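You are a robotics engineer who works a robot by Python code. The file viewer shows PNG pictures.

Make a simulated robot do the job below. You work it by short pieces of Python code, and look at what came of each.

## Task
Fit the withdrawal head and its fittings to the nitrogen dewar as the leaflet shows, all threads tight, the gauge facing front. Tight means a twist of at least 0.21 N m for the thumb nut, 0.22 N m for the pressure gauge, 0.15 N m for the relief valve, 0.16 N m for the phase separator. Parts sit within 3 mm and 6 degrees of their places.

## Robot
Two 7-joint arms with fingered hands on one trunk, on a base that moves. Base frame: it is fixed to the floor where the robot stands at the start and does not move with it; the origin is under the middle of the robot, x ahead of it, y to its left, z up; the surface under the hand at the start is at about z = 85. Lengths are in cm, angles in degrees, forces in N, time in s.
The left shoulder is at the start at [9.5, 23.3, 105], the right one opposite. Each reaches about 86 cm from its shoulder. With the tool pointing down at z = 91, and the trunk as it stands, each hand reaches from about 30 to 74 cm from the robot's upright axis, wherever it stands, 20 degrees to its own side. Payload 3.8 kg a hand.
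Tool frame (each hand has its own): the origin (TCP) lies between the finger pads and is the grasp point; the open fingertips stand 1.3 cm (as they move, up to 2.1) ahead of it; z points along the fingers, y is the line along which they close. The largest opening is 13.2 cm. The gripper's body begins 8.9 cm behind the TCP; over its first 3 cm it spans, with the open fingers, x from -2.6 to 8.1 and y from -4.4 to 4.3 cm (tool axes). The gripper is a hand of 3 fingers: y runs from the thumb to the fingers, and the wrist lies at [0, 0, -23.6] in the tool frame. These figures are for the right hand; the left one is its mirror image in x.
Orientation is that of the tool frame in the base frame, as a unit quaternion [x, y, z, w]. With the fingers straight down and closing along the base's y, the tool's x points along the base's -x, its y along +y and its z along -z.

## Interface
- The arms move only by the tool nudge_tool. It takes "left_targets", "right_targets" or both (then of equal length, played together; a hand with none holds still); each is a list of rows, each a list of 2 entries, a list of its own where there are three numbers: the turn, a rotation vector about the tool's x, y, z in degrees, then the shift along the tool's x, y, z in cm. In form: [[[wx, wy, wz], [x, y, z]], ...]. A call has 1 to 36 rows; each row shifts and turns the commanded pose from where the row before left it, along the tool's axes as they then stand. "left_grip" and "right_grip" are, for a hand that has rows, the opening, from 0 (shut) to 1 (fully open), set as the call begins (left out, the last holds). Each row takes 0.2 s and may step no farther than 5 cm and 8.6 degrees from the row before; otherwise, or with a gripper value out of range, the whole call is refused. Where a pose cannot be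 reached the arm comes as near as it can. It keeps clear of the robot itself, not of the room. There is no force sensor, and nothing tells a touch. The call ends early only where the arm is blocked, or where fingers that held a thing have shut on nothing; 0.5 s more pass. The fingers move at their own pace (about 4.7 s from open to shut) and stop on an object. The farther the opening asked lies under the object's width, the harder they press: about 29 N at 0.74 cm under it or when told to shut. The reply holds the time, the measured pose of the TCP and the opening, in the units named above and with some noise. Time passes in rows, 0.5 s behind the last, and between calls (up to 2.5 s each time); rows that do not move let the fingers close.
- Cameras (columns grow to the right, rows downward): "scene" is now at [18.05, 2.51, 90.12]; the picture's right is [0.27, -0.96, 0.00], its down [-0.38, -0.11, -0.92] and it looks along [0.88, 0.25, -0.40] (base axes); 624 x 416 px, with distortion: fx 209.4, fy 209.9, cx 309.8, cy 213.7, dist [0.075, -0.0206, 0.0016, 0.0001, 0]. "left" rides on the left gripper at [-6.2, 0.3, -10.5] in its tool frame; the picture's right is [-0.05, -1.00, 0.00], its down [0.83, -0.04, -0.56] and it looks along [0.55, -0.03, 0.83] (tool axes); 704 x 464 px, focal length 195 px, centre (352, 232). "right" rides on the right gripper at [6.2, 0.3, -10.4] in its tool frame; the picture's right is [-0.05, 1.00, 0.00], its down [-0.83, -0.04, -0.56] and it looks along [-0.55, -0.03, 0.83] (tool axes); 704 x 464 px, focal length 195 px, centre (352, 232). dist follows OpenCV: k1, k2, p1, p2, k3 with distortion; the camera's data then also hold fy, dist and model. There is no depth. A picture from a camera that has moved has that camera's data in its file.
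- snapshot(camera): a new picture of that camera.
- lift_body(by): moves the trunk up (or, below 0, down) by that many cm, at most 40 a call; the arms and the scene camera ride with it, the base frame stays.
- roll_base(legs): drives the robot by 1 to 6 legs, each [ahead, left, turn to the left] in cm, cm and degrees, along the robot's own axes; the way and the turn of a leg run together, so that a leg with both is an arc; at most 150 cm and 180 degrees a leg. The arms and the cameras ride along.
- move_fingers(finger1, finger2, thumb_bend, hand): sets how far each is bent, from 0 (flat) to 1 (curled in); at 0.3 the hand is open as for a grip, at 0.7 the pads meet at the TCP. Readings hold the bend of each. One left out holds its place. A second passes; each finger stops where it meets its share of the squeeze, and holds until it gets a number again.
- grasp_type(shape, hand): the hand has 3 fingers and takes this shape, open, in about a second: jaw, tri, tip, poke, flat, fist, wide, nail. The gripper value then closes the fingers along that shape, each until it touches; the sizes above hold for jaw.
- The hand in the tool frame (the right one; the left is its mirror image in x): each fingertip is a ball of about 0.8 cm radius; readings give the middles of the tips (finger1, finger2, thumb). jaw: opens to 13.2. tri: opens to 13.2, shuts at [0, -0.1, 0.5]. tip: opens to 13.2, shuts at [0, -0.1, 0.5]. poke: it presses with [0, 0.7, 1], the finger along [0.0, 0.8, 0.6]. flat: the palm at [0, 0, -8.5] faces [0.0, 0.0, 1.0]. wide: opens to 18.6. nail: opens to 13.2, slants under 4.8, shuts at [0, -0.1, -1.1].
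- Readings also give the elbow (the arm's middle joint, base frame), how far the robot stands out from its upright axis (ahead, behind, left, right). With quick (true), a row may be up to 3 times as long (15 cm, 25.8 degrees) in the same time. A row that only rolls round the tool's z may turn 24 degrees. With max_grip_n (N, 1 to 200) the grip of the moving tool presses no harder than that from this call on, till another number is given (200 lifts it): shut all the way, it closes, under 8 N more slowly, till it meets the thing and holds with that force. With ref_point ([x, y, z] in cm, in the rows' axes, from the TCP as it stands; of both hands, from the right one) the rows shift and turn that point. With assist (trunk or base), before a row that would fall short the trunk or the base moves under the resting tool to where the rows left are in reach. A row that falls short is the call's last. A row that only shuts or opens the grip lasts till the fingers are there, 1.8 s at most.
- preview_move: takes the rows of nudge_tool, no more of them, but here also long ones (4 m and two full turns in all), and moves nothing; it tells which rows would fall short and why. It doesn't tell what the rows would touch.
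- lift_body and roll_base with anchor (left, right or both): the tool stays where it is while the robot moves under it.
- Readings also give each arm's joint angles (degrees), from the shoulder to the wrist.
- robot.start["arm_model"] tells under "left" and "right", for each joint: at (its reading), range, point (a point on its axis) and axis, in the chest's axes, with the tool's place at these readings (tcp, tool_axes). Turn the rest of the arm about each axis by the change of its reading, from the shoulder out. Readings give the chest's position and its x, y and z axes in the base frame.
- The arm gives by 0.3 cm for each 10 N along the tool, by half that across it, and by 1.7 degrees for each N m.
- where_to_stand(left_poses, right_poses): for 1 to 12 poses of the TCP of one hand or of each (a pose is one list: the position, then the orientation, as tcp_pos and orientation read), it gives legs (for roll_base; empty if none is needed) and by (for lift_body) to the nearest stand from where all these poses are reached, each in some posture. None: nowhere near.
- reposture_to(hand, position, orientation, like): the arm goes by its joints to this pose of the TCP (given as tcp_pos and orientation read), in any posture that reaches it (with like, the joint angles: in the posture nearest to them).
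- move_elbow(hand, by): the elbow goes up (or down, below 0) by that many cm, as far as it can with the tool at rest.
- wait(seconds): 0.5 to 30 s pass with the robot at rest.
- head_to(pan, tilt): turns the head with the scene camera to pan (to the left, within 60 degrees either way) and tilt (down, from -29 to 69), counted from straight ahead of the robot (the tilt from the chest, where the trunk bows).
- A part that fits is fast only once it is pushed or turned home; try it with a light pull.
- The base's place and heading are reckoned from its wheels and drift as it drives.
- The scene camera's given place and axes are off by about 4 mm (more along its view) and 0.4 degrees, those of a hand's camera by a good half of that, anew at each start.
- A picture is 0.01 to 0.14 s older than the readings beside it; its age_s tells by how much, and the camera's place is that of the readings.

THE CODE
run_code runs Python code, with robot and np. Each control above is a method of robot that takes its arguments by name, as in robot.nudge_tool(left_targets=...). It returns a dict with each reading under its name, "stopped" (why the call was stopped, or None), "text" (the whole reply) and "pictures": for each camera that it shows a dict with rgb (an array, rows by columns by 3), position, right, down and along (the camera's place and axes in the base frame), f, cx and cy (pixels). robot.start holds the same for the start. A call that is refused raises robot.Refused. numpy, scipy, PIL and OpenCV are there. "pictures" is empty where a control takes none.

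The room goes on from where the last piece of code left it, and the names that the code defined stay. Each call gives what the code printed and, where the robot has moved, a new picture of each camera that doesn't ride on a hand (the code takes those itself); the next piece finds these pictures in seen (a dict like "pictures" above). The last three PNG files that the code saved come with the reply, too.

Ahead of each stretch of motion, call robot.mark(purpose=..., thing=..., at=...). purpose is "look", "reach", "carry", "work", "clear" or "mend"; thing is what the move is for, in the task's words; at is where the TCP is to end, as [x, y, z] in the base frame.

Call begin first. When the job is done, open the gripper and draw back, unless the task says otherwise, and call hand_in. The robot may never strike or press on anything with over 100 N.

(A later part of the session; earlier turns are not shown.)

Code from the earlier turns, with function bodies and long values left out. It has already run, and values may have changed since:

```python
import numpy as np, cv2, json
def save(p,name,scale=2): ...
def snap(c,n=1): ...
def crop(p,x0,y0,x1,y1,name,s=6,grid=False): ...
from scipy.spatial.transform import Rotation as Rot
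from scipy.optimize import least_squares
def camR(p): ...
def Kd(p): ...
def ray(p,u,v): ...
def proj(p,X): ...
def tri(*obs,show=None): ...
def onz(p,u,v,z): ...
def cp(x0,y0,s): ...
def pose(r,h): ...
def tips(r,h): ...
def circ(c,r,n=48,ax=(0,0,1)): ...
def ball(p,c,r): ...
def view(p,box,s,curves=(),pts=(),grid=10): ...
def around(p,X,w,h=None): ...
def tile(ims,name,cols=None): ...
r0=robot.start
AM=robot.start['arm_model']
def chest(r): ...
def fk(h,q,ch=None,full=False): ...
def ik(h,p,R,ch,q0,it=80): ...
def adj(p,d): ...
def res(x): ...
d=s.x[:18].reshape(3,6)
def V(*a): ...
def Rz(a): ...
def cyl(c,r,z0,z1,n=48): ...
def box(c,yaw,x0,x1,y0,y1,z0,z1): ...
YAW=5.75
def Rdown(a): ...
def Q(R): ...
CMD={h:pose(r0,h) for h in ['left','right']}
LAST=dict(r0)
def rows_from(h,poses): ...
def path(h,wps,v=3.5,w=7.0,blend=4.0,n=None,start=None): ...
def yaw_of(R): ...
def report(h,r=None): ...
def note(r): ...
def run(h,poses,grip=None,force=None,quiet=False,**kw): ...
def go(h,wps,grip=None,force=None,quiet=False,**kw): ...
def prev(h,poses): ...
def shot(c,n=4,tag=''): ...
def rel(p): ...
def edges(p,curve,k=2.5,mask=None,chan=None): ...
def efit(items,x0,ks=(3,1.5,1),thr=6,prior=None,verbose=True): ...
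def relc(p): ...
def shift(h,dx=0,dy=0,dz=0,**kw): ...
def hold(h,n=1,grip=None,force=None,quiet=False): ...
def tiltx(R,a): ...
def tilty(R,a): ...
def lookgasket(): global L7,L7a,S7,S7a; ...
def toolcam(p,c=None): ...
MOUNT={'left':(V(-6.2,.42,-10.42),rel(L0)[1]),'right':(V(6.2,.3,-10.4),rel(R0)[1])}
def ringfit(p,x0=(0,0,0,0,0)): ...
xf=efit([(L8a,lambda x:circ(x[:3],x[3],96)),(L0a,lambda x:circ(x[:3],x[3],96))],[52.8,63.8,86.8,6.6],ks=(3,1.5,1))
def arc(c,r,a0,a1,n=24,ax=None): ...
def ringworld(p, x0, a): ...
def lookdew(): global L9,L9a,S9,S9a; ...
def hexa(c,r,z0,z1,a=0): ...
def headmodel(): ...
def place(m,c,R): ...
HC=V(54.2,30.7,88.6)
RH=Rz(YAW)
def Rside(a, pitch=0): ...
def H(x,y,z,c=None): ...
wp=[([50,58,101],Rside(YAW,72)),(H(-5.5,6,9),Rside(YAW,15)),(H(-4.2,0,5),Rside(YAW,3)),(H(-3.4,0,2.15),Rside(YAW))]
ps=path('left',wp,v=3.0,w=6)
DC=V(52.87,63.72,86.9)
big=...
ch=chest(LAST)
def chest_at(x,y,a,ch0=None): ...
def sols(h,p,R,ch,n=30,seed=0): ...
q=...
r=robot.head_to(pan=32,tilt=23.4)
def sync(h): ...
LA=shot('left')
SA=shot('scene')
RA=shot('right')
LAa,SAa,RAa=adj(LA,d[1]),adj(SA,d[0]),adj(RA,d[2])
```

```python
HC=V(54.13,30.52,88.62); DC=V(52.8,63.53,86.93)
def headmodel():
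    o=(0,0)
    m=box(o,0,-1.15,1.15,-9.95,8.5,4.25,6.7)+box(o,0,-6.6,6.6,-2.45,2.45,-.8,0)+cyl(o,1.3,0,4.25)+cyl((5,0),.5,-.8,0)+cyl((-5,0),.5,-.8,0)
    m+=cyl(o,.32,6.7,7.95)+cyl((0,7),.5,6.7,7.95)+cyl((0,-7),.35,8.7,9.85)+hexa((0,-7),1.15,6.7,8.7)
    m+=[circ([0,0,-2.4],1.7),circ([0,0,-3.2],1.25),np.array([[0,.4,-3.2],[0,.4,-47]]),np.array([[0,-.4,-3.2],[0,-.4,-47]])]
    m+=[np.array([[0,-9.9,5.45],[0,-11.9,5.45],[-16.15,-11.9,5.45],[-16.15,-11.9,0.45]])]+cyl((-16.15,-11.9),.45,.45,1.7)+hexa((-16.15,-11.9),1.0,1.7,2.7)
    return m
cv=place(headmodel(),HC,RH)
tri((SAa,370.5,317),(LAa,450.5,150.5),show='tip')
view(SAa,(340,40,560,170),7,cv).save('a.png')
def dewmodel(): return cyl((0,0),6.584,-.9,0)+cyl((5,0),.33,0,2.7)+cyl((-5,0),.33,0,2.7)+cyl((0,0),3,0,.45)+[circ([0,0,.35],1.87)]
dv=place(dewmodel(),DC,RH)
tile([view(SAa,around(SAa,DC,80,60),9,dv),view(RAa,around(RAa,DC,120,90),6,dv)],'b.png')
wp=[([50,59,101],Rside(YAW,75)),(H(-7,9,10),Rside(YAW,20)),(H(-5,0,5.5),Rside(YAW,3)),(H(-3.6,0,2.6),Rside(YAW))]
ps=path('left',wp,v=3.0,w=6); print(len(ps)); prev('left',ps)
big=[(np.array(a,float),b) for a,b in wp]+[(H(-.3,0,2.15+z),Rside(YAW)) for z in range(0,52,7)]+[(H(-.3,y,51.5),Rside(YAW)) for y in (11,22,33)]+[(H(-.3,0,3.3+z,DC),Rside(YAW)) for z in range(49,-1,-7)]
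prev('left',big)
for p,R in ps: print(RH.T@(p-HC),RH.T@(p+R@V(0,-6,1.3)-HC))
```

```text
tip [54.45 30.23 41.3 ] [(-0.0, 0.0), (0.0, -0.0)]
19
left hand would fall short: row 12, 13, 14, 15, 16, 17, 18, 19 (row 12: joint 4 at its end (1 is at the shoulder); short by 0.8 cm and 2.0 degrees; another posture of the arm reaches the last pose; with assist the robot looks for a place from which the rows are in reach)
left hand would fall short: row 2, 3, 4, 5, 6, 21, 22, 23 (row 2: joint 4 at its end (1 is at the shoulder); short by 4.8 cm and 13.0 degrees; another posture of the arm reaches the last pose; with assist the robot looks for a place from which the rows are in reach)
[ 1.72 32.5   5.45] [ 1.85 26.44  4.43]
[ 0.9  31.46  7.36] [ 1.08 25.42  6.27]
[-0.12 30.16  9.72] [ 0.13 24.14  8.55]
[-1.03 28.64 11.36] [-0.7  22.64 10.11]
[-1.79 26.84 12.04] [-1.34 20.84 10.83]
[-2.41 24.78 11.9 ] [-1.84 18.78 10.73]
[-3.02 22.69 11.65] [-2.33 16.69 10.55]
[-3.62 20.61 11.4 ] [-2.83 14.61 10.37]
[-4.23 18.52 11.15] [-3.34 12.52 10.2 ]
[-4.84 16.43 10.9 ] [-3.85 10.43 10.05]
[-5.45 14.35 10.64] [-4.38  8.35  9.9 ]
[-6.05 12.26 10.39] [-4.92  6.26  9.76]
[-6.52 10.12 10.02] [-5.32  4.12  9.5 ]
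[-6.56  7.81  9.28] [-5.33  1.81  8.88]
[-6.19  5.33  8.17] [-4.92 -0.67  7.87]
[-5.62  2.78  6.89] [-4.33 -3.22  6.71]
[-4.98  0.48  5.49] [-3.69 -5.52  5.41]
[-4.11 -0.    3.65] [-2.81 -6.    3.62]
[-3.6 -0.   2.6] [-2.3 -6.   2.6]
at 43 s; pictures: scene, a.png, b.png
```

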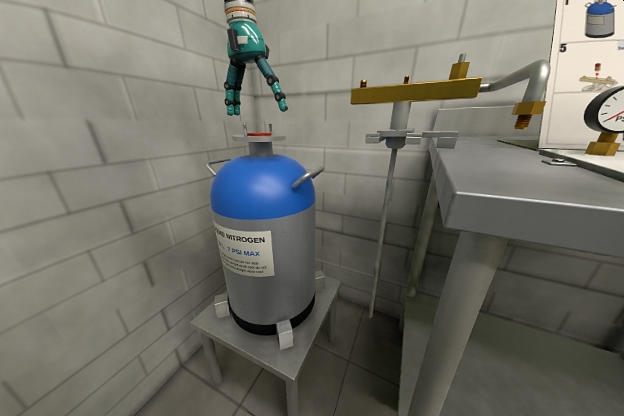

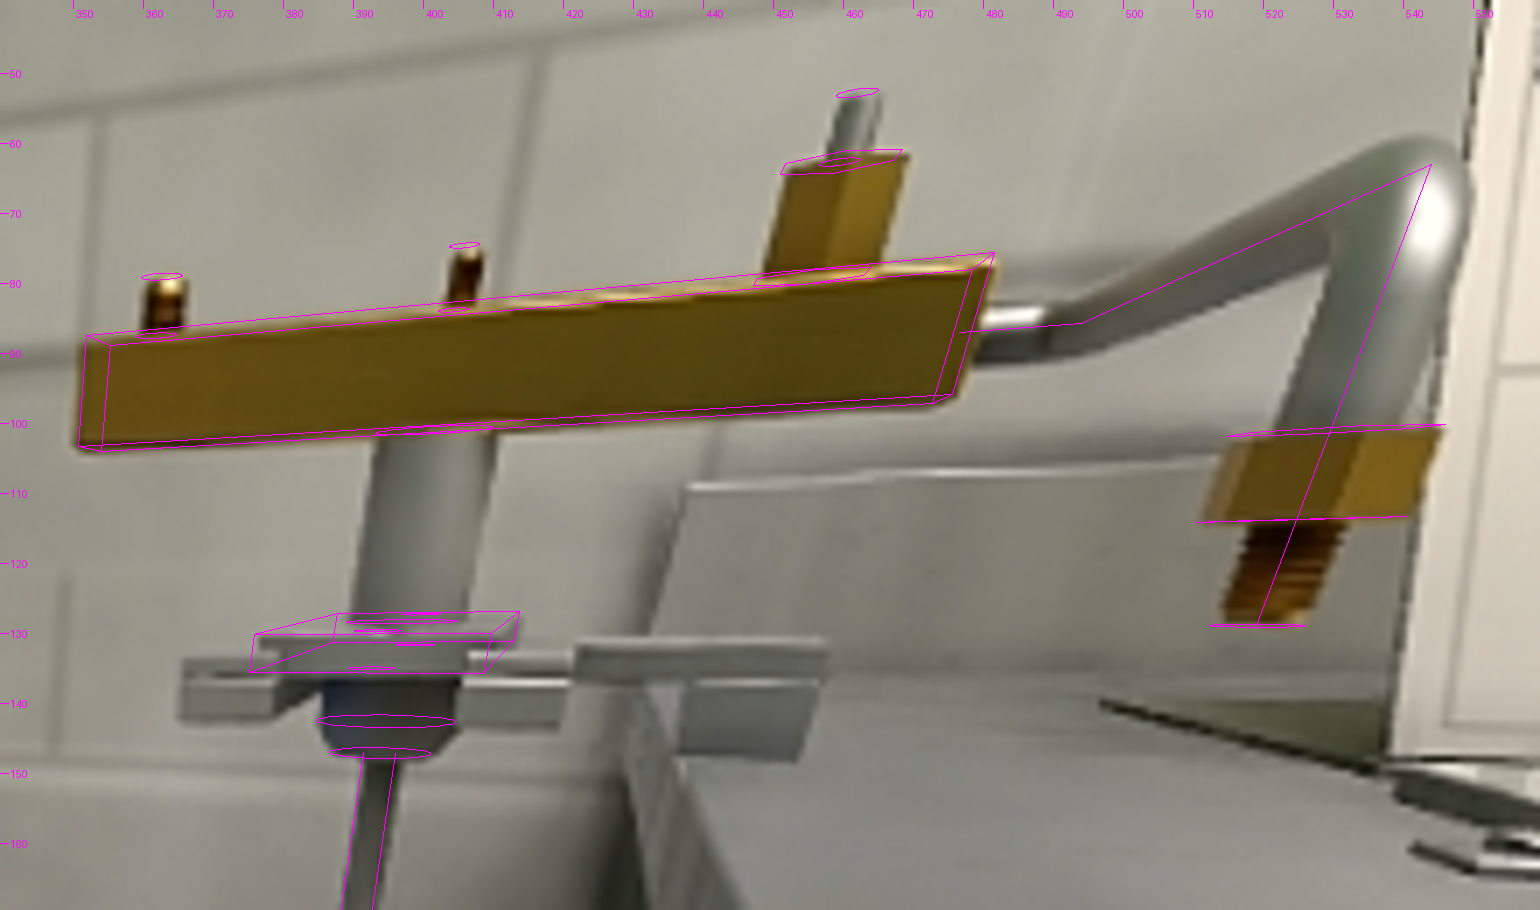

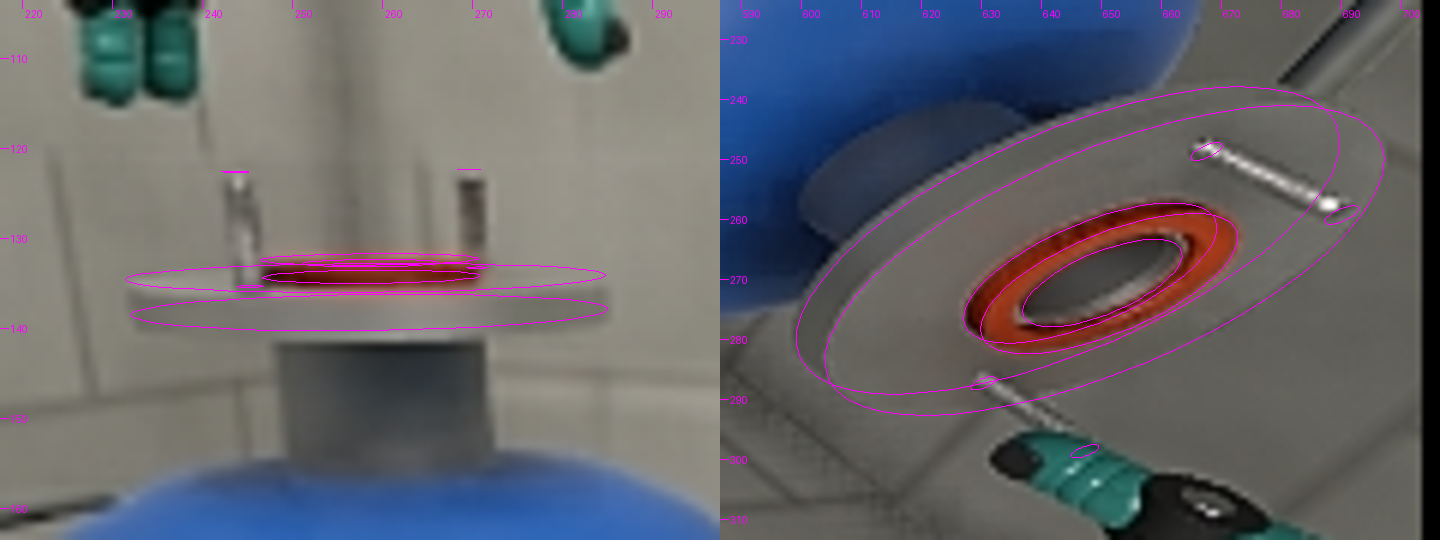

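```python
ch=chest(LAST); sh=fk('left',LAST['left_joint angles'],ch,True)[2][1]; print(sh)
for nm,p in [('pre',H(-3.4,0,2.3)),('rack15',H(-.3,0,16)),('dew15',H(-.3,0,17,DC)),('dew0',H(-.3,0,3.3,DC))]:
    print(nm,np.linalg.norm(p+Rside(YAW)@V(0,0,-23.6)-sh))
    ss=sorted([s for s in sols('left',p,Rside(YAW),ch,40) if s[0][5]>0],key=lambda s:s[1][2])
    for q,e in ss[::max(1,len(ss)//6)]: print('  ',np.round(q),e)
wp=[([51,59,101],Rside(YAW,82)),(H(-4.5,10,11),Rside(YAW,50)),(H(-4.2,0,6),Rside(YAW,22)),(H(-3.4,0,2.6),Rside(YAW))]
ps=path('left',wp,v=3.0,w=6); print(len(ps)); prev('left',ps)
print([round(float(np.linalg.norm(p+R@V(0,0,-23.6)-sh)),1) for p,R in ps])
```

```text
[  3.49  41.04 104.62]
pre 30.457082608438053
   [ 36.  -4. -16. 130. 138.  53. -67.] [ 6.45 36.37 71.18]
   [ 41.   9. -23. 131. 136.  63. -54.] [10.12 42.76 71.47]
   [ 32. -19. -10. 130. 143.  42. -84.] [ 3.29 29.1  73.02]
   [ 56.  35. -42. 132. 141.  85. -28.] [19.75 53.99 78.53]
   [ 60.  40. -47. 132. 143.  89. -23.] [21.67 55.41 80.82]
   [ 74.  49. -62. 132. 149.  99.  -9.] [26.34 57.53 87.73]
   [ 99.  54. -89. 133. 161. 109.  13.] [31.37 56.48 98.35]
   [ 147.   29. -144.  131. -159.  108.   73.] [ 32.82  38.02 118.47]
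rack15 29.7998611007051
   [ 62. -15.  -2. 132. 146.  69. -91.] [17.44 28.11 77.62]
   [ 62. -20.   1. 132. 146.  67. -95.] [16.4  26.04 78.23]
   [ 68.  18. -19. 132. 153.  88. -59.] [25.04 43.92 79.78]
   [ 77.  38. -32. 133. 162.  97. -38.] [28.74 52.17 86.91]
   [ 153.   56. -123.  133. -162.   96.   40.] [ 28.32  51.65 122.97]
dew15 32.494631277571095
   [  57.   22.   49.  127. -149.   75. -106.] [19.87 50.98 77.31]
   [  80.    7.   67.  128. -156.   89. -133.] [28.06 39.87 82.92]
   [  26.   60.   31.  126. -153.   48.  -54.] [ 6.02 69.62 86.75]
   [  14.   74.   30.  125. -162.   41.  -32.] [ 3.4  72.92 93.88]
   [112. 122. -97. 128. 162.  39.  31.] [  2.78  72.29 113.06]
   [153.  21. 131. 127. 162.  95. 142.] [ 31.17  37.07 121.55]
   [153.  21. 131. 127. 162.  95. 142.] [ 31.16  37.07 121.55]
   [155.  23. 132. 127. 160.  94. 139.] [ 30.5   38.04 122.86]
   [ 35. 135. -34. 126. 152.  49.  66.] [  6.95  66.07 123.53]
   [162.  30. 137. 127. 156.  90. 129.] [ 28.19  41.29 126.28]
   [165.  34. 140. 127. 154.  87. 124.] [ 26.79  43.21 127.77]
dew0 35.53094370141601
   [  42.    9.   48.  121. -140.   53. -121.] [10.83 45.95 71.93]
   [  57.   -2.   64.  122. -140.   66. -138.] [17.06 38.88 74.2 ]
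   [  25.   32.   29.  121. -153.   35.  -82.] [ 3.07 59.13 75.42]
   [  21.   40.   24.  120. -162.   31.  -66.] [ 1.73 62.74 78.01]
   [ 11.  66.  12. 120. 161.  31.  -7.] [ 0.9 71.4 89.5]
   [ 10.  68.  11. 120. 159.  32.  -4.] [ 1.03 71.75 90.32]
   [ 10.  70.  10. 120. 157.  33.  -0.] [ 1.2  72.16 91.34]
   [  7.  90.  -1. 119. 144.  44.  31.] [  4.37  74.04 101.27]
   [ 35. 107. -40. 121. 140.  55.  49.] [  8.79  72.79 108.95]
   [ 114.  107. -125.  122.  135.   58.   53.] [ 10.3   72.08 110.85]
   [-64. 114.  55. 115. 139.  58.  55.] [ 10.04  71.58 110.87]
20
every row is in reach
[54.4, 53.5, 52.4, 51.1, 48.3, 45.2, 42.2, 39.3, 36.6, 34.2, 32.0, 30.1, 28.7, 27.9, 27.6, 27.7, 28.0, 28.7, 29.7, 30.3]
at 43 s; pictures: scene
```

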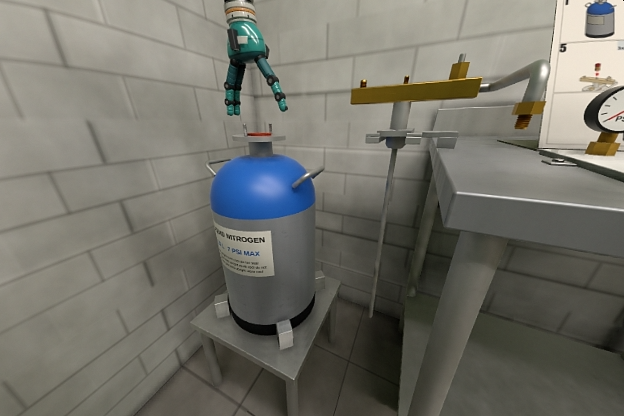

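```python
big=ps[3::3]+[(H(-.3,0,2.15+z),Rside(YAW)) for z in range(0,52,7)]+[(H(-.3,y,51.5),Rside(YAW)) for y in (11,22,33)]+[(H(-.3,0,3.3+z,DC),Rside(YAW)) for z in range(48,-1,-4)]
print(len(big)); prev('left',big)
def preview_all(h,poses): print(robot.preview_move(**{h+'_targets':rows_from(h,poses)})['text'])
```

```text
30
left hand would fall short: row 26, 27, 28, 29, 30 (row 26: joint 1, 5 at its end (1 is at the shoulder); short by 3.1 cm and 0.0 degrees; another posture of the arm reaches the last pose; with assist the robot looks for a place from which the rows are in reach)
at 43 s; pictures: scene
```

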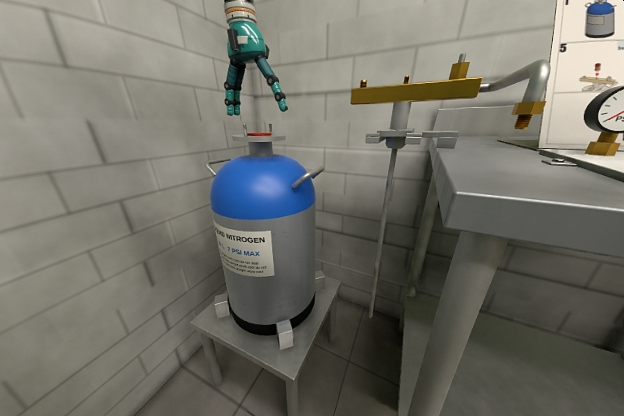

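```python
def iksw(h,p,R,ch,q0,elb,wt=0.02):
    lo,hi=np.array(AM[h]['range']).T
    def f(q):
        pc,Rc,pts,_=fk(h,q,ch,True); return np.r_[pc-p,20*Rot.from_matrix(R@Rc.T).as_rotvec(),wt*(pts[3]-elb)]
    s=least_squares(f,np.clip(q0,lo+1,hi-1),bounds=(lo,hi)); return s.x,np.linalg.norm(s.fun[:6]),fk(h,s.x,ch,True)[2][3]
qB,e,el=iksw('left',H(-5,0,6),Rside(YAW),ch,[50,22,-32,133,-42,-75,140],V(14,49,73)); print(qB,e,el)
def simj(h,qa,qb,n=11):
    for u in np.linspace(0,1,n):
        p,R,pts,_=fk(h,np.array(qa)*(1-u)+np.array(qb)*u,ch,True); print(round(u,2),'tcp',p,'z',R[:,2],'y',R[:,1],'wr',pts[5],'el',pts[3])
simj('left',LAST['left_joint angles'],qB)
qC,e,el=iksw('left',V(54,55,108),Rside(YAW),ch,[45,35,35,130,25,-65,95],V(18,58,78)); print(qC,e,el)
simj('left',LAST['left_joint angles'],qC)
q=qB
for p,R in big[5:]:
    q,e=ik('left',p,R,ch,q); print(p,np.round(q),round(e,2),fk('left',q,ch,True)[2][3])
```

```text
[ 49.56  19.05 -29.47 136.53 -40.62 -79.2  130.54] 0.002169009392824934 [15.87 46.97 73.97]
0.0 tcp [52.88 63.64 93.13] z [ 0.05 -0.05 -1.  ] y [-0.11  0.99 -0.05] wr [ 51.6   64.77 116.7 ] el [ 22.13  66.49 111.93]
0.1 tcp [58.59 51.38 88.98] z [ 0.21 -0.23 -0.95] y [-0.24  0.93 -0.28] wr [ 53.7   56.88 111.44] el [ 24.95  64.84 109.25]
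0.2 tcp [60.5  37.98 86.52] z [ 0.28 -0.49 -0.83] y [-0.38  0.73 -0.56] wr [ 53.76  49.44 106.06] el [ 27.17  63.12 105.84]
0.3 tcp [59.26 25.53 86.66] z [ 0.3  -0.73 -0.61] y [-0.57  0.38 -0.73] wr [ 52.04  42.74 101.17] el [ 28.65  61.35 101.86]
0.4 tcp [56.34 15.89 89.53] z [ 0.31 -0.89 -0.32] y [-0.78 -0.05 -0.63] wr [48.94 36.99 97.21] el [29.29 59.53 97.5 ]
0.5 tcp [53.4  10.3  94.28] z [ 0.36 -0.93 -0.01] y [-0.91 -0.35 -0.22] wr [44.96 32.38 94.43] el [29.05 57.65 92.95]
0.6 tcp [51.61  9.09 99.29] z [ 0.47 -0.84  0.27] y [-0.86 -0.37  0.35] wr [40.6  29.   92.89] el [27.92 55.71 88.4 ]
0.7 tcp [ 51.22  11.76 102.74] z [ 0.63 -0.64  0.44] y [-0.61 -0.07  0.79] wr [36.28 26.91 92.44] el [25.93 53.69 84.07]
0.8 tcp [ 51.52  17.12 103.24] z [ 0.81 -0.38  0.44] y [-0.28  0.41  0.87] wr [32.28 26.06 92.8 ] el [23.18 51.57 80.11]
0.9 tcp [ 51.26  23.7  100.34] z [ 0.95 -0.11  0.28] y [-0.06  0.84  0.54] wr [28.75 26.37 93.64] el [19.78 49.33 76.71]
1.0 tcp [49.15 30.02 94.62] z [1.  0.1 0. ] y [-0.1   0.99 -0.  ] wr [25.63 27.66 94.62] el [15.87 46.97 73.97]
[ 54.87  36.96  25.57 132.21  18.45 -75.03 104.59] 0.001981092962241382 [19.52 57.72 80.64]
0.0 tcp [52.88 63.64 93.13] z [ 0.05 -0.05 -1.  ] y [-0.11  0.99 -0.05] wr [ 51.6   64.77 116.7 ] el [ 22.13  66.49 111.93]
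0.1 tcp [58.78 49.5  94.17] z [ 0.26 -0.37 -0.89] y [-0.18  0.89 -0.42] wr [ 52.7   58.19 115.29] el [ 24.16  65.38 109.97]
0.2 tcp [60.71 36.31 98.91] z [ 0.35 -0.68 -0.64] y [-0.28  0.58 -0.77] wr [ 52.5   52.49 114.06] el [ 25.82  64.32 107.53]
0.3 tcp [ 59.94  27.04 106.55] z [ 0.37 -0.89 -0.28] y [-0.44  0.1  -0.89] wr [ 51.26  48.   113.16] el [ 27.02  63.33 104.67]
0.4 tcp [ 58.36  23.28 115.22] z [ 0.38 -0.92  0.11] y [-0.65 -0.35 -0.67] wr [ 49.28  44.95 112.62] el [ 27.72  62.42 101.49]
0.5 tcp [ 57.39  24.92 122.59] z [ 0.45 -0.78  0.43] y [-0.82 -0.55 -0.16] wr [ 46.84  43.43 112.34] el [27.85 61.58 98.06]
0.6 tcp [ 57.5   30.48 126.73] z [ 0.57 -0.55  0.62] y [-0.82 -0.4   0.4 ] wr [ 44.13  43.39 112.13] el [27.4  60.8  94.48]
0.7 tcp [ 58.17  37.84 126.72] z [ 0.72 -0.29  0.63] y [-0.66  0.02  0.75] wr [ 41.21  44.66 111.73] el [26.34 60.06 90.85]
0.8 tcp [ 58.4   45.08 122.82] z [ 0.86 -0.08  0.5 ] y [-0.4   0.52  0.76] wr [ 38.04  46.9  110.95] el [24.66 59.32 87.26]
0.9 tcp [ 57.22  50.96 116.13] z [0.96 0.05 0.27] y [-0.18  0.87  0.45] wr [ 34.51  49.72 109.69] el [22.38 58.56 83.83]
1.0 tcp [ 54.  55. 108.] z [1.  0.1 0. ] y [-0.1   0.99 -0.  ] wr [ 30.48  52.64 107.99] el [19.52 57.72 80.64]
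[50.66 30.17 91.58] [ 48.  20. -29. 133. -40. -76. 134.] 0.0 [15.01 47.61 73.71]
[53.83 30.49 90.77] [ 49.  21. -27. 126. -40. -70. 138.] 0.0 [15.71 48.26 74.17]
[53.83 30.49 97.77] [ 58.  20. -24. 131. -33. -79. 129.] 0.0 [20.33 46.51 76.4 ]
[ 53.83  30.49 104.77] [ 69.  19. -19. 132. -27. -89. 121.] 0.01 [25.3  44.21 80.05]
[ 53.83  30.49 111.77] [ 80.  18. -14. 130. -22. -97. 115.] 0.01 [29.8  41.82 85.18]
[ 53.83  30.49 118.77] [  93.   17.  -10.  126.  -18. -103.  111.] 0.0 [33.15 39.75 91.36]
[ 53.83  30.49 125.77] [ 104.   18.   -6.  118.  -15. -107.  107.] 0.0 [35.07 38.15 97.99]
[ 53.83  30.49 132.77] [ 116.   19.   -4.  109.  -13. -107.  105.] 0.01 [ 35.61  36.97 104.68]
[ 53.83  30.49 139.77] [ 127.   20.   -2.   96.  -11. -106.  104.] 0.01 [ 34.84  36.08 111.29]
[ 52.73  41.43 140.12] [ 124.   29.    9.  102.   -3. -108.   95.] 0.0 [ 35.25  42.14 110.99]
[ 51.63  52.38 140.12] [ 121.   39.   20.  101.    6. -107.   86.] 0.0 [ 34.47  48.07 110.96]
[ 50.53  63.32 140.12] [ 121.   49.   30.   93.   14. -105.   76.] 0.0 [ 32.49  53.65 111.64]
[ 52.5   63.5  138.23] [ 117.   47.   32.   94.   14. -102.   76.] 0.0 [ 32.99  53.41 109.61]
[ 52.5   63.5  134.23] [ 110.   45.   36.  101.   15. -102.   75.] 0.0 [ 33.43  53.33 105.7 ]
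[ 52.5   63.5  130.23] [ 103.   42.   39.  107.   17. -102.   75.] 0.0 [ 33.47  53.02 101.79]
[ 52.5   63.5  126.23] [  97.   38.   43.  113.   18. -102.   74.] 0.0 [33.11 52.49 97.89]
[ 52.5   63.5  122.23] [  91.   35.   46.  117.   19. -100.   73.] 0.0 [32.34 51.73 94.04]
[ 52.5   63.5  118.23] [ 86.  30.  49. 121.  21. -97.  71.] 0.0 [31.16 50.73 90.27]
[ 52.5   63.5  114.23] [ 80.  26.  51. 124.  23. -94.  69.] 0.0 [29.56 49.5  86.68]
[ 52.5   63.5  110.23] [ 75.  21.  54. 126.  25. -90.  67.] 0.0 [27.59 48.05 83.37]
[ 52.5   63.5  106.23] [ 70.  17.  56. 127.  27. -85.  64.] 0.0 [25.31 46.45 80.43]
[ 52.5   63.5  102.23] [ 65.  12.  57. 128.  30. -80.  60.] 0.0 [22.83 44.78 77.95]
[52.5  63.5  98.23] [ 61.   8.  59. 127.  33. -74.  56.] 0.0 [20.29 43.15 75.97]
[52.5  63.5  94.23] [ 57.   4.  59. 125.  36. -69.  51.] 0.0 [17.81 41.67 74.46]
[52.5  63.5  90.23] [ 53.   0.  60. 122.  41. -63.  46.] 0.0 [15.5  40.45 73.35]
at 43 s; pictures: none, as the robot has not moved
```

```python
qa=np.array(LAST['left_joint angles']); lo,hi=np.array(AM['left']['range']).T
obst=np.vstack([np.vstack([np.linspace(k[i],k[i+1],6) for i in range(0,len(k)-1,max(1,len(k)//8))]) for k in cv+dv])
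handpts=np.array([[x,y,z] for x in(-2,2) for y,z in((8,1),(-8,1),(7,-4),(-7,-4),(4,-10),(-4,-10),(4,-20),(-4,-20))]+[[-8,0,-10],[4,0,-18]])
def evalq(qd,pr=False):
    us=np.linspace(0,1,11); P=[];cl=[]
    for u in us:
        p,R,pts,_=fk('left',qa*(1-u)+qd*u,ch,True); P.append(p); hp=p+handpts@R.T
        cl.append(np.linalg.norm(hp[:,None]-obst[None],axis=2).min())
    P=np.array(P); L=np.linalg.norm(np.diff(P,axis=0),axis=1).sum(); dl=P[-1]-P[0]; t=np.clip((P-P[0])@dl/(dl@dl),0,1); dev=np.linalg.norm(P-P[0]-t[:,None]*dl,axis=1).max()
    ang=np.degrees(Rot.from_matrix(R@Rside(YAW).T).magnitude()); rest=np.linalg.norm(P[-1]-H(-4,0,6))
    if pr: print('L',L,'dev',dev,'ang',ang,'rest',rest,'clear',np.round(cl,1))
    return L+rest+0.3*ang+3*max(0,dev-14)+3*max(0,9-min(cl[2:]))+5*max(0,P[0,2]-P[:,2].min())+0.5*max(0,pts[3][2]-88)+0.5*max(0,qd[5]+35)+0.3*max(0,abs(qd[4])-35)+0.5*max(0,qd[6]-140)
from scipy.optimize import minimize
s=minimize(evalq,[55,50,5,105,-10,-45,130],method='Nelder-Mead',options=dict(maxfev=900,initial_simplex=np.array([55,50,5,105,-10,-45,130.])+np.vstack([np.zeros(7),15*np.eye(7)])))
qD=s.x; print(np.round(qD)); evalq(qD,True); simj('left',qa,qD)
```

```text
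[ 66.  62. -32. 121.   8. -42. 128.]
L 53.060885436278305 dev 8.550136152666328 ang 39.56018380175796 rest 9.543372828426381 clear [5.  0.8 6.  1.6 1.  1.  1.3 2.4 1.7 1.  1. ]
0.0 tcp [52.88 63.64 93.13] z [ 0.05 -0.05 -1.  ] y [-0.11  0.99 -0.05] wr [ 51.6   64.77 116.7 ] el [ 22.13  66.49 111.93]
0.1 tcp [56.78 54.45 91.63] z [ 0.19 -0.27 -0.94] y [-0.31  0.89 -0.32] wr [ 52.34  60.85 113.95] el [ 23.12  66.13 110.39]
0.2 tcp [58.91 45.25 91.82] z [ 0.27 -0.5  -0.82] y [-0.52  0.64 -0.57] wr [ 52.45  57.13 111.21] el [ 23.95  65.82 108.67]
0.3 tcp [59.71 37.15 93.57] z [ 0.33 -0.7  -0.64] y [-0.72  0.26 -0.65] wr [ 51.98  53.68 108.59] el [ 24.59  65.54 106.79]
0.4 tcp [59.81 30.94 96.37] z [ 0.37 -0.83 -0.41] y [-0.87 -0.15 -0.48] wr [ 50.98  50.55 106.18] el [ 25.01  65.3  104.76]
0.5 tcp [59.8  26.99 99.47] z [ 0.43 -0.88 -0.19] y [-0.9  -0.43 -0.07] wr [ 49.53  47.78 104.04] el [ 25.19  65.11 102.61]
0.6 tcp [ 60.02  25.24 102.  ] z [ 0.52 -0.85 -0.01] y [-0.77 -0.47  0.44] wr [ 47.7   45.41 102.22] el [ 25.13  64.94 100.39]
0.7 tcp [ 60.5   25.29 103.21] z [ 0.63 -0.77  0.11] y [-0.46 -0.26  0.85] wr [ 45.59  43.47 100.73] el [24.81 64.81 98.11]
0.8 tcp [ 60.91  26.53 102.64] z [ 0.75 -0.65  0.13] y [-0.07  0.11  0.99] wr [43.26 41.96 99.58] el [24.22 64.71 95.81]
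0.9 tcp [ 60.76  28.34 100.23] z [ 0.85 -0.53  0.06] y [0.26 0.52 0.81] wr [40.78 40.89 98.73] el [23.35 64.62 93.52]
1.0 tcp [59.54 30.23 96.3 ] z [ 0.9  -0.42 -0.08] y [0.42 0.82 0.4 ] wr [38.2  40.23 98.16] el [22.21 64.54 91.28]
at 43 s; pictures: none, as the robot has not moved
```

```python
r=go('left',[([52,63,108],Rside(YAW,78))],grip=5.8,n=10)
ch=chest(LAST); qa=np.array(LAST['left_joint angles'])
handpts=np.array([[x,y,z] for x in(-2,2) for y,z in((4.5,1),(-4.5,1),(7,-4),(-7,-4),(4,-10),(-4,-10),(4,-20),(-4,-20))]+[[-8,0,-10],[4,0,-18]])
def evalq(qd,pr=False):
    us=np.linspace(0,1,11); P=[];zl=[]
    for u in us:
        p,R,pts,_=fk('left',qa*(1-u)+qd*u,ch,True); P.append(p); zl.append((p+handpts@R.T)[:,2].min())
    P=np.array(P); L=np.linalg.norm(np.diff(P,axis=0),axis=1).sum(); dl=P[-1]-P[0]; t=np.clip((P-P[0])@dl/(dl@dl),0,1); dev=np.linalg.norm(P-P[0]-t[:,None]*dl,axis=1).max()
    ang=np.degrees(Rot.from_matrix(R@Rside(YAW).T).magnitude()); rest=np.linalg.norm(P[-1]-H(-4,0,9))
    if pr: print('L',L,'dev',dev,'ang',ang,'rest',rest,'low',np.round(zl,1))
    return L+rest+0.4*ang+3*max(0,dev-14)+10*max(0,103.5-min(zl))+0.5*max(0,pts[3][2]-90)+0.5*max(0,qd[5]+40)+0.3*max(0,abs(qd[4])-35)+0.5*max(0,qd[6]-140)+2*max(0,qd[3]-136)
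x0=np.array([75,40,-15,125,-10,-70,125.])
s=minimize(evalq,x0,method='Nelder-Mead',options=dict(maxfev=1200,initial_simplex=x0+np.vstack([np.zeros(7),10*np.eye(7)])))
qD=s.x; print(np.round(qD)); evalq(qD,True); simj('left',qa,qD)
```

```text
t=45.0 left p=[ 52.1   62.99 108.07] yaw=5.9 dp=[ 0.1  -0.01  0.07] dR=[0.05 0.39 0.14] w=5.75 q=[133.3, 85.5, -71.8, 65.7, -85.6, 107.8, -72.8] elb=[21.31, 65.26, 116.31]
[ 69.  83. -24. 130.  25. -40. 140.]
L 54.195350386424735 dev 12.834497450242644 ang 36.20020707876577 rest 11.85889290896475 low [106.6 103.9 103.5 104.6 107.9 108.7 109.7 109.9 108.3 106.  103.5]
0.0 tcp [ 51.89  63.12 108.02] z [ 0.2   0.02 -0.98] y [-0.11  0.99  0.  ] wr [ 47.15  62.59 131.17] el [ 21.29  65.44 116.43]
0.1 tcp [ 55.69  54.62 106.78] z [ 0.33 -0.22 -0.92] y [-0.25  0.91 -0.32] wr [ 47.78  59.93 128.41] el [ 21.75  65.75 114.89]
0.2 tcp [ 57.18  45.93 107.21] z [ 0.39 -0.49 -0.78] y [-0.41  0.67 -0.62] wr [ 47.89  57.45 125.64] el [ 22.05  66.11 113.31]
0.3 tcp [ 56.93  38.38 109.22] z [ 0.4  -0.71 -0.58] y [-0.6   0.27 -0.75] wr [ 47.48  55.17 122.91] el [ 22.18  66.51 111.71]
0.4 tcp [ 55.85  32.86 112.31] z [ 0.39 -0.86 -0.34] y [-0.8  -0.13 -0.59] wr [ 46.61  53.11 120.28] el [ 22.13  66.94 110.09]
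0.5 tcp [ 54.85  29.76 115.62] z [ 0.4  -0.91 -0.09] y [-0.91 -0.39 -0.15] wr [ 45.3   51.27 117.8 ] el [ 21.9   67.4  108.49]
0.6 tcp [ 54.52  28.87 118.12] z [ 0.46 -0.88  0.11] y [-0.83 -0.38  0.4 ] wr [ 43.6   49.67 115.48] el [ 21.49  67.89 106.93]
0.7 tcp [ 54.95  29.62 118.88] z [ 0.57 -0.79  0.23] y [-0.53 -0.13  0.84] wr [ 41.56  48.29 113.36] el [ 20.9   68.4  105.41]
0.8 tcp [ 55.72  31.27 117.31] z [ 0.7  -0.67  0.25] y [-0.1   0.25  0.96] wr [ 39.21  47.14 111.44] el [ 20.14  68.92 103.96]
0.9 tcp [ 56.02  33.2  113.29] z [ 0.82 -0.55  0.15] y [0.28 0.61 0.74] wr [ 36.6   46.19 109.74] el [ 19.22  69.45 102.61]
1.0 tcp [ 54.98  35.06 107.26] z [ 0.9  -0.44 -0.04] y [0.43 0.86 0.29] wr [ 33.76  45.43 108.23] el [ 18.13  69.98 101.36]
at 45 s; pictures: scene
```

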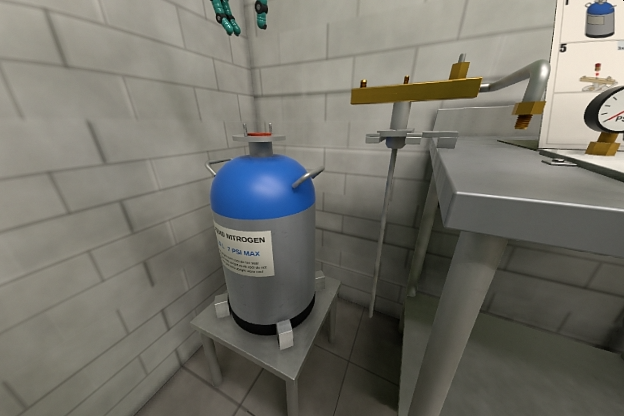

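```python
for p,a,el in [(V(53,35,107),-8,V(20,55,78)),(V(53,37,106),-5,V(18,60,80)),(V(52,33,106),0,V(20,52,76))]:
    qD,e,elb=iksw('left',p,Rside(a),ch,[68,40,-20,130,-8,-62,135],el); print(np.round(qD),e,elb); evalq(qD,True)
qD,e,elb=iksw('left',V(53,35,107),Rside(-8),ch,[68,40,-20,130,-8,-62,135],V(20,55,78)); simj('left',qa,qD)
```

```text
[ 64.  32.  -3. 139.   5. -81. 119.] 0.004395769156574924 [23.98 52.87 81.49]
L 91.97284791304327 dev 26.547923691791105 ang 13.7544772080676 rest 10.949534844190504 low [106.6 104.2 104.1 106.8 110.6 112.6 112.7 110.4 108.3 106.1 103. ]
[ 62.  41.  -6. 139.   4. -80. 128.] 0.0049733933725708826 [22.83 57.34 83.27]
L 86.24492353310214 dev 25.530208698740253 ang 10.756560959026373 rest 11.210378921296735 low [106.6 104.  103.6 106.  109.4 110.8 111.3 108.9 106.8 104.9 102. ]
[ 66.  25. -13. 139. -13. -89. 119.] 0.006009025191287874 [24.87 48.19 80.46]
L 96.44745853846418 dev 27.27711189601869 ang 5.756708604723932 rest 9.049814655313597 low [106.6 103.9 103.  105.1 108.  110.4 110.8 108.5 106.7 104.8 102. ]
0.0 tcp [ 51.89  63.12 108.02] z [ 0.2   0.02 -0.98] y [-0.11  0.99  0.  ] wr [ 47.15  62.59 131.17] el [ 21.29  65.44 116.43]
0.1 tcp [ 58.3   49.45 107.2 ] z [ 0.38 -0.25 -0.89] y [-0.12  0.94 -0.32] wr [ 49.26  55.46 128.2 ] el [ 23.98  64.02 114.71]
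0.2 tcp [ 59.77  35.24 108.32] z [ 0.42 -0.58 -0.7 ] y [-0.15  0.71 -0.69] wr [ 49.91  49.05 124.78] el [ 26.36  62.63 112.32]
0.3 tcp [ 57.5   23.61 111.85] z [ 0.35 -0.85 -0.4 ] y [-0.31  0.3  -0.9 ] wr [ 49.25  43.63 121.33] el [ 28.31  61.28 109.32]
0.4 tcp [ 53.89  16.64 117.23] z [ 0.27 -0.96 -0.04] y [-0.6  -0.13 -0.79] wr [ 47.55  39.39 118.17] el [ 29.73  59.99 105.83]
0.5 tcp [ 51.28  14.81 122.81] z [ 0.26 -0.91  0.31] y [-0.87 -0.36 -0.34] wr [ 45.1   36.42 115.48] el [ 30.52  58.75 101.95]
0.6 tcp [ 50.84  17.15 126.53] z [ 0.36 -0.74  0.56] y [-0.93 -0.27  0.25] wr [ 42.22  34.74 113.29] el [30.64 57.56 97.82]
0.7 tcp [ 52.26  21.86 126.77] z [ 0.55 -0.52  0.65] y [-0.71  0.1   0.69] wr [ 39.15  34.27 111.51] el [30.04 56.4  93.57]
0.8 tcp [ 54.15  27.11 123.01] z [ 0.77 -0.33  0.55] y [-0.32  0.55  0.77] wr [ 36.02  34.87 109.98] el [28.71 55.25 89.34]
0.9 tcp [ 54.8   31.65 115.95] z [ 0.93 -0.2   0.31] y [0.02 0.88 0.48] wr [ 32.86  36.31 108.51] el [26.68 54.08 85.27]
1.0 tcp [ 53.  35. 107.] z [ 0.99 -0.14  0.  ] y [ 0.14  0.99 -0.  ] wr [ 29.59  38.3  106.99] el [23.98 52.87 81.49]
at 45 s; pictures: none, as the robot has not moved
```

```python
qD=np.array([66,72,-18,130,20,-45,136.]); evalq(qD,True); pD,RDd,pts,_=fk('left',qD,ch,True); print(pD,RDd[:,2],pts[3])
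us=[(fk('left',qa*(1-u)+qD*u,ch)) for u in np.linspace(0,1,21)]
if min((p+handpts@R.T)[:,2].min() for p,R in us)>101.5:
    r=robot.reposture_to(hand='left',position=pD.tolist(),orientation=Q(RDd),like=qD.tolist()); note(r); sync('left'); report('left')
    LB=shot('left'); LBa=adj(LB,d[1]); view(LBa,(0,0,704,464),2,cv,grid=0).save('a.png')
    ps=path('left',[(H(-3.8,1,11),Rside(YAW-10,3)),(H(-3.6,0,2.7),Rside(YAW))],v=2.5,w=5); prev('left',ps)
    big=ps[2::3]+[(H(-.3,0,2.15+z),Rside(YAW)) for z in range(0,52,7)]+[(H(-.3,y,51.5),Rside(YAW)) for y in (11,22,33)]+[(H(-.3,0,3.3+z,DC),Rside(YAW)) for z in range(48,-1,-4)]
    prev('left',big)
```

```text
L 59.32570561671857 dev 13.494517039785014 ang 33.526395112580566 rest 12.213490671321702 low [106.6 103.9 103.3 104.5 107.8 108.4 109.5 109.  107.4 105.2 103.5]
[ 55.44  33.84 107.98] [ 0.91 -0.42  0.04] [20.22 67.85 95.99]
t=51.2 left p=[ 55.36  33.87 107.95] yaw=-122.4 dp=[0. 0. 0.] dR=[-0.22  0.13 -0.06] w=5.8 q=[-19.0, 131.3, 46.7, 124.3, 163.7, 40.9, 28.3] elb=[16.63, 65.2, 118.5]
left hand would fall short: row 3, 4, 5, 6, 7 (row 3: joint 2, 5 at its end (1 is at the shoulder); short by 1.5 cm and 4.0 degrees; another posture of the arm reaches the last pose; with assist the robot looks for a place from which the rows are in reach)
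left hand would fall short: row 1, 2, 3, 4, 5, 6, 7, 8, 9, 10, 11, 12, 13, 14, 15, 16, 17, 18, 19 (row 1: joint 2, 5 at its end (1 is at the shoulder); short by 1.5 cm and 4.0 degrees; another posture of the arm reaches the last pose; with assist the robot looks for a place from which the rows are in reach)
at 51 s; pictures: scene, a.png
```

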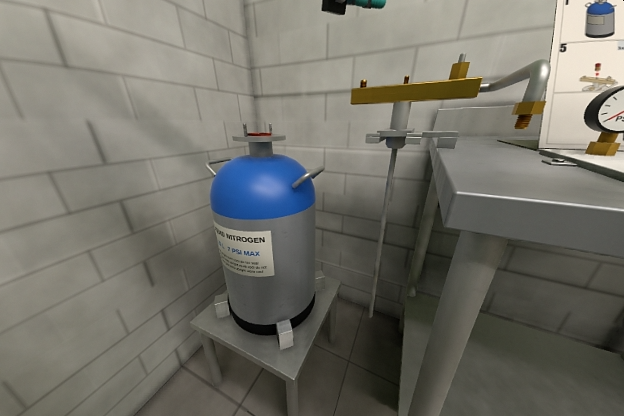

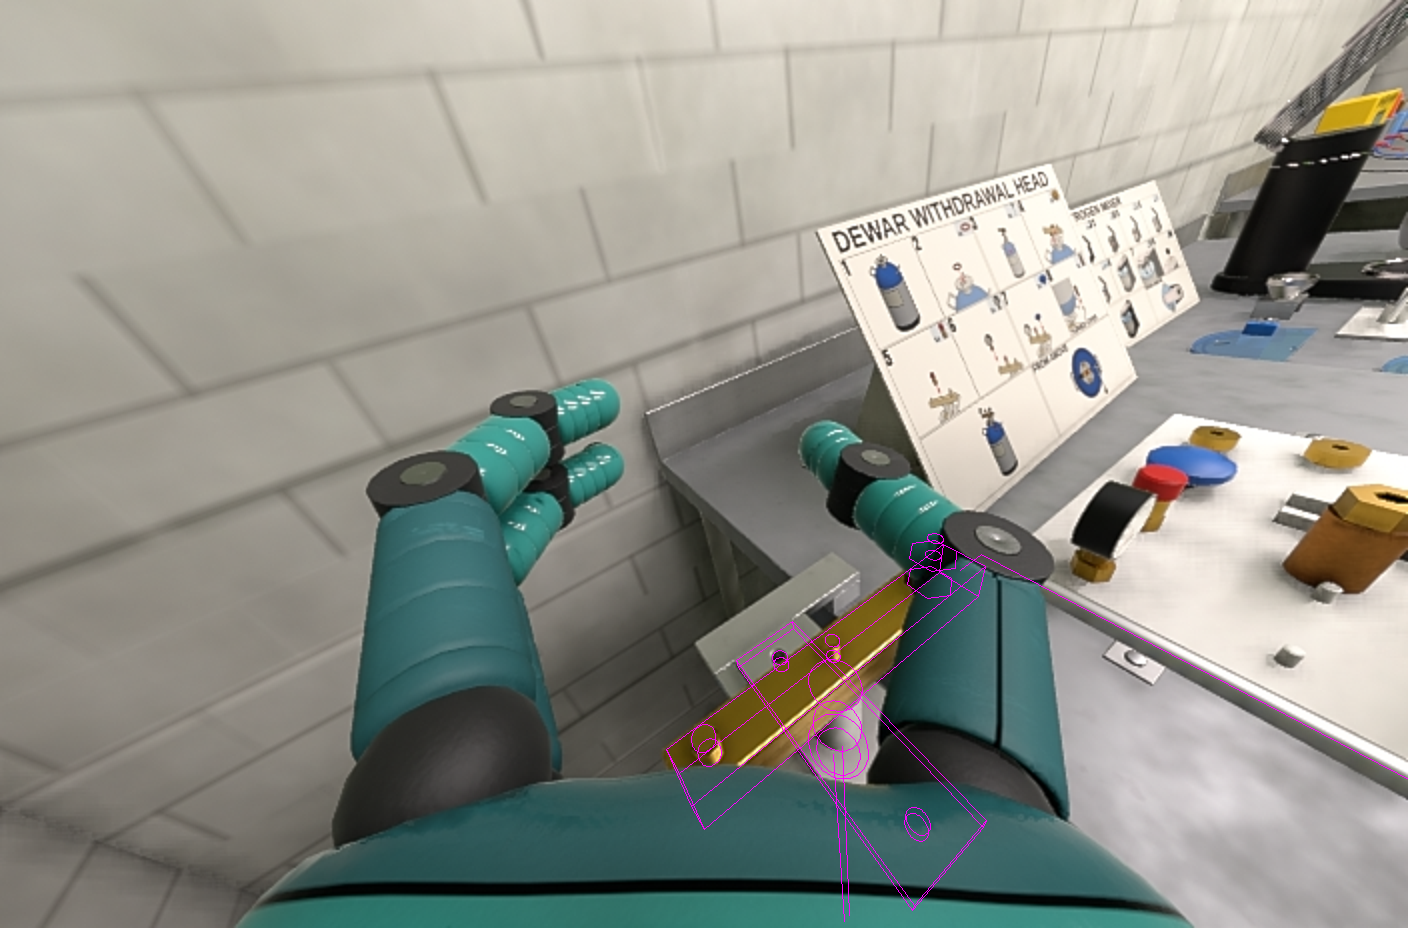

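```python
print(LAST['text'])
ch=chest(LAST); qa=np.array(LAST['left_joint angles']); p,R=fk('left',qa,ch); print(p,np.degrees(Rot.from_matrix(R@CMD['left'][1].T).as_rotvec()))
evalq(qD,True); simj('left',qa,qD)
for q,e in sorted(sols('left',pD,RDd,ch,60),key=lambda s:s[1][2]): print(np.round(q),e)
```

```text
t: 51.2
left_tcp_pos: [55.36, 33.87, 107.95]
left_orientation: [0.231, 0.655, -0.065, 0.716]
left_gripper_width: 5.8
left_shape: jaw
left_bend: [0.53, 0.53, 0.52]
left_fingertips: [[-1.17, 3.69, 0.49], [1.2, 3.66, 0.47], [0.05, -3.84, 0.42]]
left_joint angles: [-19.0, 131.3, 46.7, 124.3, 163.7, 40.9, 28.3]
left_elbow: [16.63, 65.2, 118.5]
right_tcp_pos: [30.41, 9.19, 102.72]
right_orientation: [0.0, 1.0, -0.001, -0.001]
right_gripper_width: 13.2
right_shape: jaw
right_bend: [0.3, 0.3, 0.3]
right_fingertips: [[1.18, 7.39, 0.47], [-1.25, 7.4, 0.43], [0.04, -7.58, 0.36]]
right_joint angles: [124.7, 53.7, -45.2, 117.1, 118.4, -113.9, 10.8]
right_elbow: [32.81, -17.38, 113.36]
trunk travel left (down, up): [-34.1, 14.1]
robot x, y, heading: [-5.74, 17.53, 0.1]
stands out: [64.7, 28.0, 55.3, 42.1]
chest position: [-1.17, 17.62, 104.02]
chest axes: [[0.8676, 0.0023, -0.4972], [-0.0027, 1.0, 0.0], [0.4972, 0.0013, 0.8676]]
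head pan, tilt: [32.0, 23.4]
[ 55.44  33.9  108.06] [-0.19  0.02 -0.06]
L 24.60814973789585 dev 7.972363483626971 ang 33.52277203071578 rest 12.205435749327194 low [103.5 105.5 106.4 106.5 105.9 104.2 102.3 101.  100.7 101.6 103.5]
0.0 tcp [ 55.44  33.9  108.06] z [ 0.91 -0.42  0.04] y [0.4  0.88 0.25] wr [ 33.97  43.75 107.21] el [ 16.53  65.17 118.68]
0.1 tcp [ 53.3   34.32 111.07] z [ 0.84 -0.53  0.1 ] y [0.49 0.83 0.25] wr [ 33.37  46.82 108.75] el [ 13.69  67.31 118.09]
0.2 tcp [ 51.06  34.89 112.16] z [ 0.78 -0.62  0.11] y [0.57 0.77 0.27] wr [ 32.65  49.49 109.63] el [ 11.3   69.24 116.61]
0.3 tcp [ 49.26  35.58 111.69] z [ 0.73 -0.68  0.08] y [0.63 0.72 0.29] wr [ 31.98  51.61 109.88] el [  9.55  70.88 114.35]
0.4 tcp [ 48.21  36.3  110.12] z [ 0.71 -0.71  0.02] y [0.67 0.68 0.3 ] wr [ 31.54  53.05 109.58] el [  8.6   72.14 111.53]
0.5 tcp [ 48.06  36.91 108.04] z [ 0.7  -0.71 -0.04] y [0.68 0.66 0.3 ] wr [ 31.43  53.68 108.91] el [  8.54  72.92 108.36]
0.6 tcp [ 48.78  37.26 106.01] z [ 0.72 -0.68 -0.09] y [0.67 0.67 0.3 ] wr [ 31.68  53.44 108.08] el [  9.39  73.16 105.11]
0.7 tcp [ 50.24  37.22 104.58] z [ 0.76 -0.64 -0.12] y [0.64 0.71 0.3 ] wr [ 32.22  52.28 107.31] el [ 11.12  72.8  102.01]
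0.8 tcp [ 52.13  36.67 104.22] z [ 0.81 -0.57 -0.11] y [0.58 0.76 0.3 ] wr [ 32.94  50.22 106.81] el [13.62 71.79 99.33]
0.9 tcp [ 54.04  35.54 105.3 ] z [ 0.86 -0.5  -0.06] y [0.49 0.82 0.29] wr [ 33.61  47.34 106.73] el [16.72 70.14 97.27]
1.0 tcp [ 55.44  33.84 107.97] z [ 0.91 -0.42  0.04] y [0.4  0.88 0.25] wr [ 34.    43.75 107.12] el [20.21 67.85 95.99]
[ 67.  12.  19. 130.  30. -77.  68.] [24.18 42.57 78.9 ]
[  64.   20.   15.  130. -149.   72. -104.] [23.83 46.98 79.19]
[ 69.   6.  23. 130.  28. -80.  62.] [24.4  39.1  79.19]
[  72.   -2.   29.  130. -154.   84. -126.] [24.58 34.95 80.14]
[ 74.  -4.  30. 130.  26. -85.  52.] [24.62 33.83 80.52]
[  62.   32.    8.  130. -149.   65.  -92.] [23.14 53.44 81.  ]
[ 75.  -6.  33. 131.  25. -86.  49.] [24.66 32.14 81.19]
[  62.   37.    5.  130. -149.   62.  -87.] [22.83 55.8  82.13]
[  79.  -12.   39.  131. -158.   89. -138.] [24.71 28.93 82.86]
[  61.   40.    3.  130. -149.   60.  -83.] [22.6  57.38 83.07]
[ 61.  41.   3. 130.  31. -60.  97.] [22.58 57.53 83.16]
[ 84. -17.  45. 131.  20. -92.  36.] [24.7  26.19 84.78]
[ 84. -17.  45. 131.  20. -92.  35.] [24.7  25.96 84.96]
[ 87. -19.  49. 131.  18. -93.  32.] [24.68 24.58 86.15]
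[ 61.  50.  -2. 130.  29. -55. 108.] [21.9  61.47 86.29]
[ 62.  61.  -9. 130.  26. -49. 121.] [21.05 65.25 90.87]
[  63.   65.  -12.  130. -156.   48.  -54.] [20.76 66.27 92.57]
[  63.   65.  -12.  130. -156.   48.  -54.] [20.75 66.31 92.64]
[  68.   75.  -21.  130. -162.   44.  -39.] [19.98 68.39 97.59]
[ 73.  81. -29. 130.  13. -42. 150.] [ 19.52  69.17 100.92]
[ 88.  89. -49. 131.   4. -40. 167.] [ 18.88  69.54 106.39]
[ 92.  90. -54. 131.   3. -40. 170.] [ 18.78  69.49 107.36]
[ -50.  127.   81.  123.  -10.  -38. -169.] [ 16.89  67.42 113.56]
[ 130.   93.  -99.  132.  -11.  -41. -170.] [ 18.31  68.28 113.94]
[ 130.   93.  -99.  132.  -11.  -41. -170.] [ 18.31  68.28 113.95]
[155. -20. 130. 131.  -8. -99. -29.] [ 23.16  16.82 114.28]
[156. -19. 131. 131.  -9. -99. -31.] [ 23.11  17.06 115.06]
[ 142.   92. -114.  132.  -15.  -42. -164.] [ 18.24  67.55 116.03]
[ -28.  129.   57.  124.  -14.  -40. -157.] [ 16.69  66.05 116.98]
[ 149.   91. -122.  131.  -17.  -43. -160.] [ 18.21  67.02 117.3 ]
[ 152.   90. -126.  131.  162.   43.   22.] [ 18.21  66.74 117.9 ]
[ 152.   90. -126.  131.  162.   43.   22.] [ 18.21  66.74 117.9 ]
[ 152.   90. -126.  131.  162.   43.   22.] [ 18.21  66.74 117.91]
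[-15. 133.  42. 124. 162.  41.  32.] [ 16.52  64.6  119.54]
[ 166.   84. -144.  131.  157.   46.   33.] [ 18.24  64.64 121.6 ]
[  0. 145.  20. 125. 155.  47.  52.] [ 16.17  59.61 125.15]
[  0. 145.  20. 125. 155.  47.  52.] [ 16.17  59.61 125.15]
[   0.  145.   20.  125.  -25.  -47. -128.] [ 16.17  59.61 125.15]
[   0.  145.   20.  125.  -25.  -47. -128.] [ 16.17  59.61 125.15]
at 51 s; pictures: none, as the robot has not moved
```

```python
def jpath(qd):
    P=[];cl=[]
    for u in np.linspace(0,1,15):
        p,R=fk('left',qa*(1-u)+qd*u,ch); P.append(p); cl.append(np.linalg.norm((p+handpts@R.T)[:,None]-obst[None],axis=2).min())
    P=np.array(P); dl=P[-1]-P[0]; t=np.clip((P-P[0])@dl/(dl@dl+1e-9),0,1)
    return 'L %.0f dev %.1f sink %.1f clear %.1f'%(np.linalg.norm(np.diff(P,axis=0),axis=1).sum(),np.linalg.norm(P-P[0]-t[:,None]*dl,axis=1).max(),min(P[0,2],P[-1,2])-P[:,2].min(),min(cl))
for p,a in [(V(54,33,108),-10),(V(53,30.5,108),YAW),(V(55,34,109),-25)]:
    print(p,a)
    for q,e in sorted([s for s in sols('left',p,Rside(a),ch,40) if s[0][5]<0 and s[0][6]>0 and s[0][1]>0],key=lambda s:s[1][2]): print('  ',np.round(q),e,jpath(q))
```

```text
[ 54.  33. 108.] -10
   [ 67.  24.  -1. 136.   4. -81. 110.] [25.18 48.07 80.73] L 33 dev 10.5 sink 4.8 clear 4.4
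   [ 80.  67. -31. 137.   9. -75. 158.] [25.   64.37 97.13] L 33 dev 11.4 sink 9.6 clear 2.1
   [ 82.  69. -34. 137.   9. -75. 161.] [24.84 64.89 98.62] L 34 dev 11.6 sink 9.9 clear 1.9
   [ 86.  72. -39. 137.   9. -74. 166.] [ 24.6   65.46 100.73] L 34 dev 12.0 sink 10.3 clear 1.6
   [ 89.  75. -44. 137.   9. -74. 169.] [ 24.39  65.8  102.43] L 34 dev 12.3 sink 10.7 clear 1.4
[ 53.   30.5 108. ] 5.75
   [ 72.  10. -13. 133. -28. -90. 110.] [25.87 39.46 80.55] L 43 dev 12.3 sink 9.5 clear 0.9
   [ 72.  12. -14. 133. -27. -91. 112.] [26.22 40.25 80.85] L 43 dev 12.4 sink 9.7 clear 1.0
   [  91.   49.  -42.  134.   -6. -104.  155.] [31.3  55.29 95.6 ] L 44 dev 16.2 sink 15.0 clear 0.4
   [  91.   49.  -42.  134.   -6. -104.  155.] [31.32 55.36 95.77] L 44 dev 16.2 sink 15.0 clear 0.4
   [ 101.   57.  -54.  135.    1. -105.  168.] [ 31.38  57.32 101.75] L 45 dev 17.5 sink 16.2 clear 0.7
[ 55.  34. 109.] -25
   [ 71.   9.  22. 131.  29. -84.  80.] [25.72 40.72 80.33] L 41 dev 16.4 sink 0.0 clear 8.5
   [ 66.  69. -13. 130.  28. -49. 142.] [20.79 67.2  95.13] L 24 dev 7.8 sink 2.4 clear 7.7
   [ 73.  81. -25. 131.  22. -44. 158.] [ 19.54  69.17 101.04] L 24 dev 7.5 sink 3.4 clear 6.7
   [ 78.  85. -33. 131.  18. -42. 166.] [ 19.01  69.58 103.77] L 24 dev 7.6 sink 3.9 clear 6.1
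   [ 79.  86. -34. 131.  18. -42. 166.] [ 18.98  69.6  103.95] L 24 dev 7.6 sink 3.9 clear 6.0
at 51 s; pictures: none, as the robot has not moved
```

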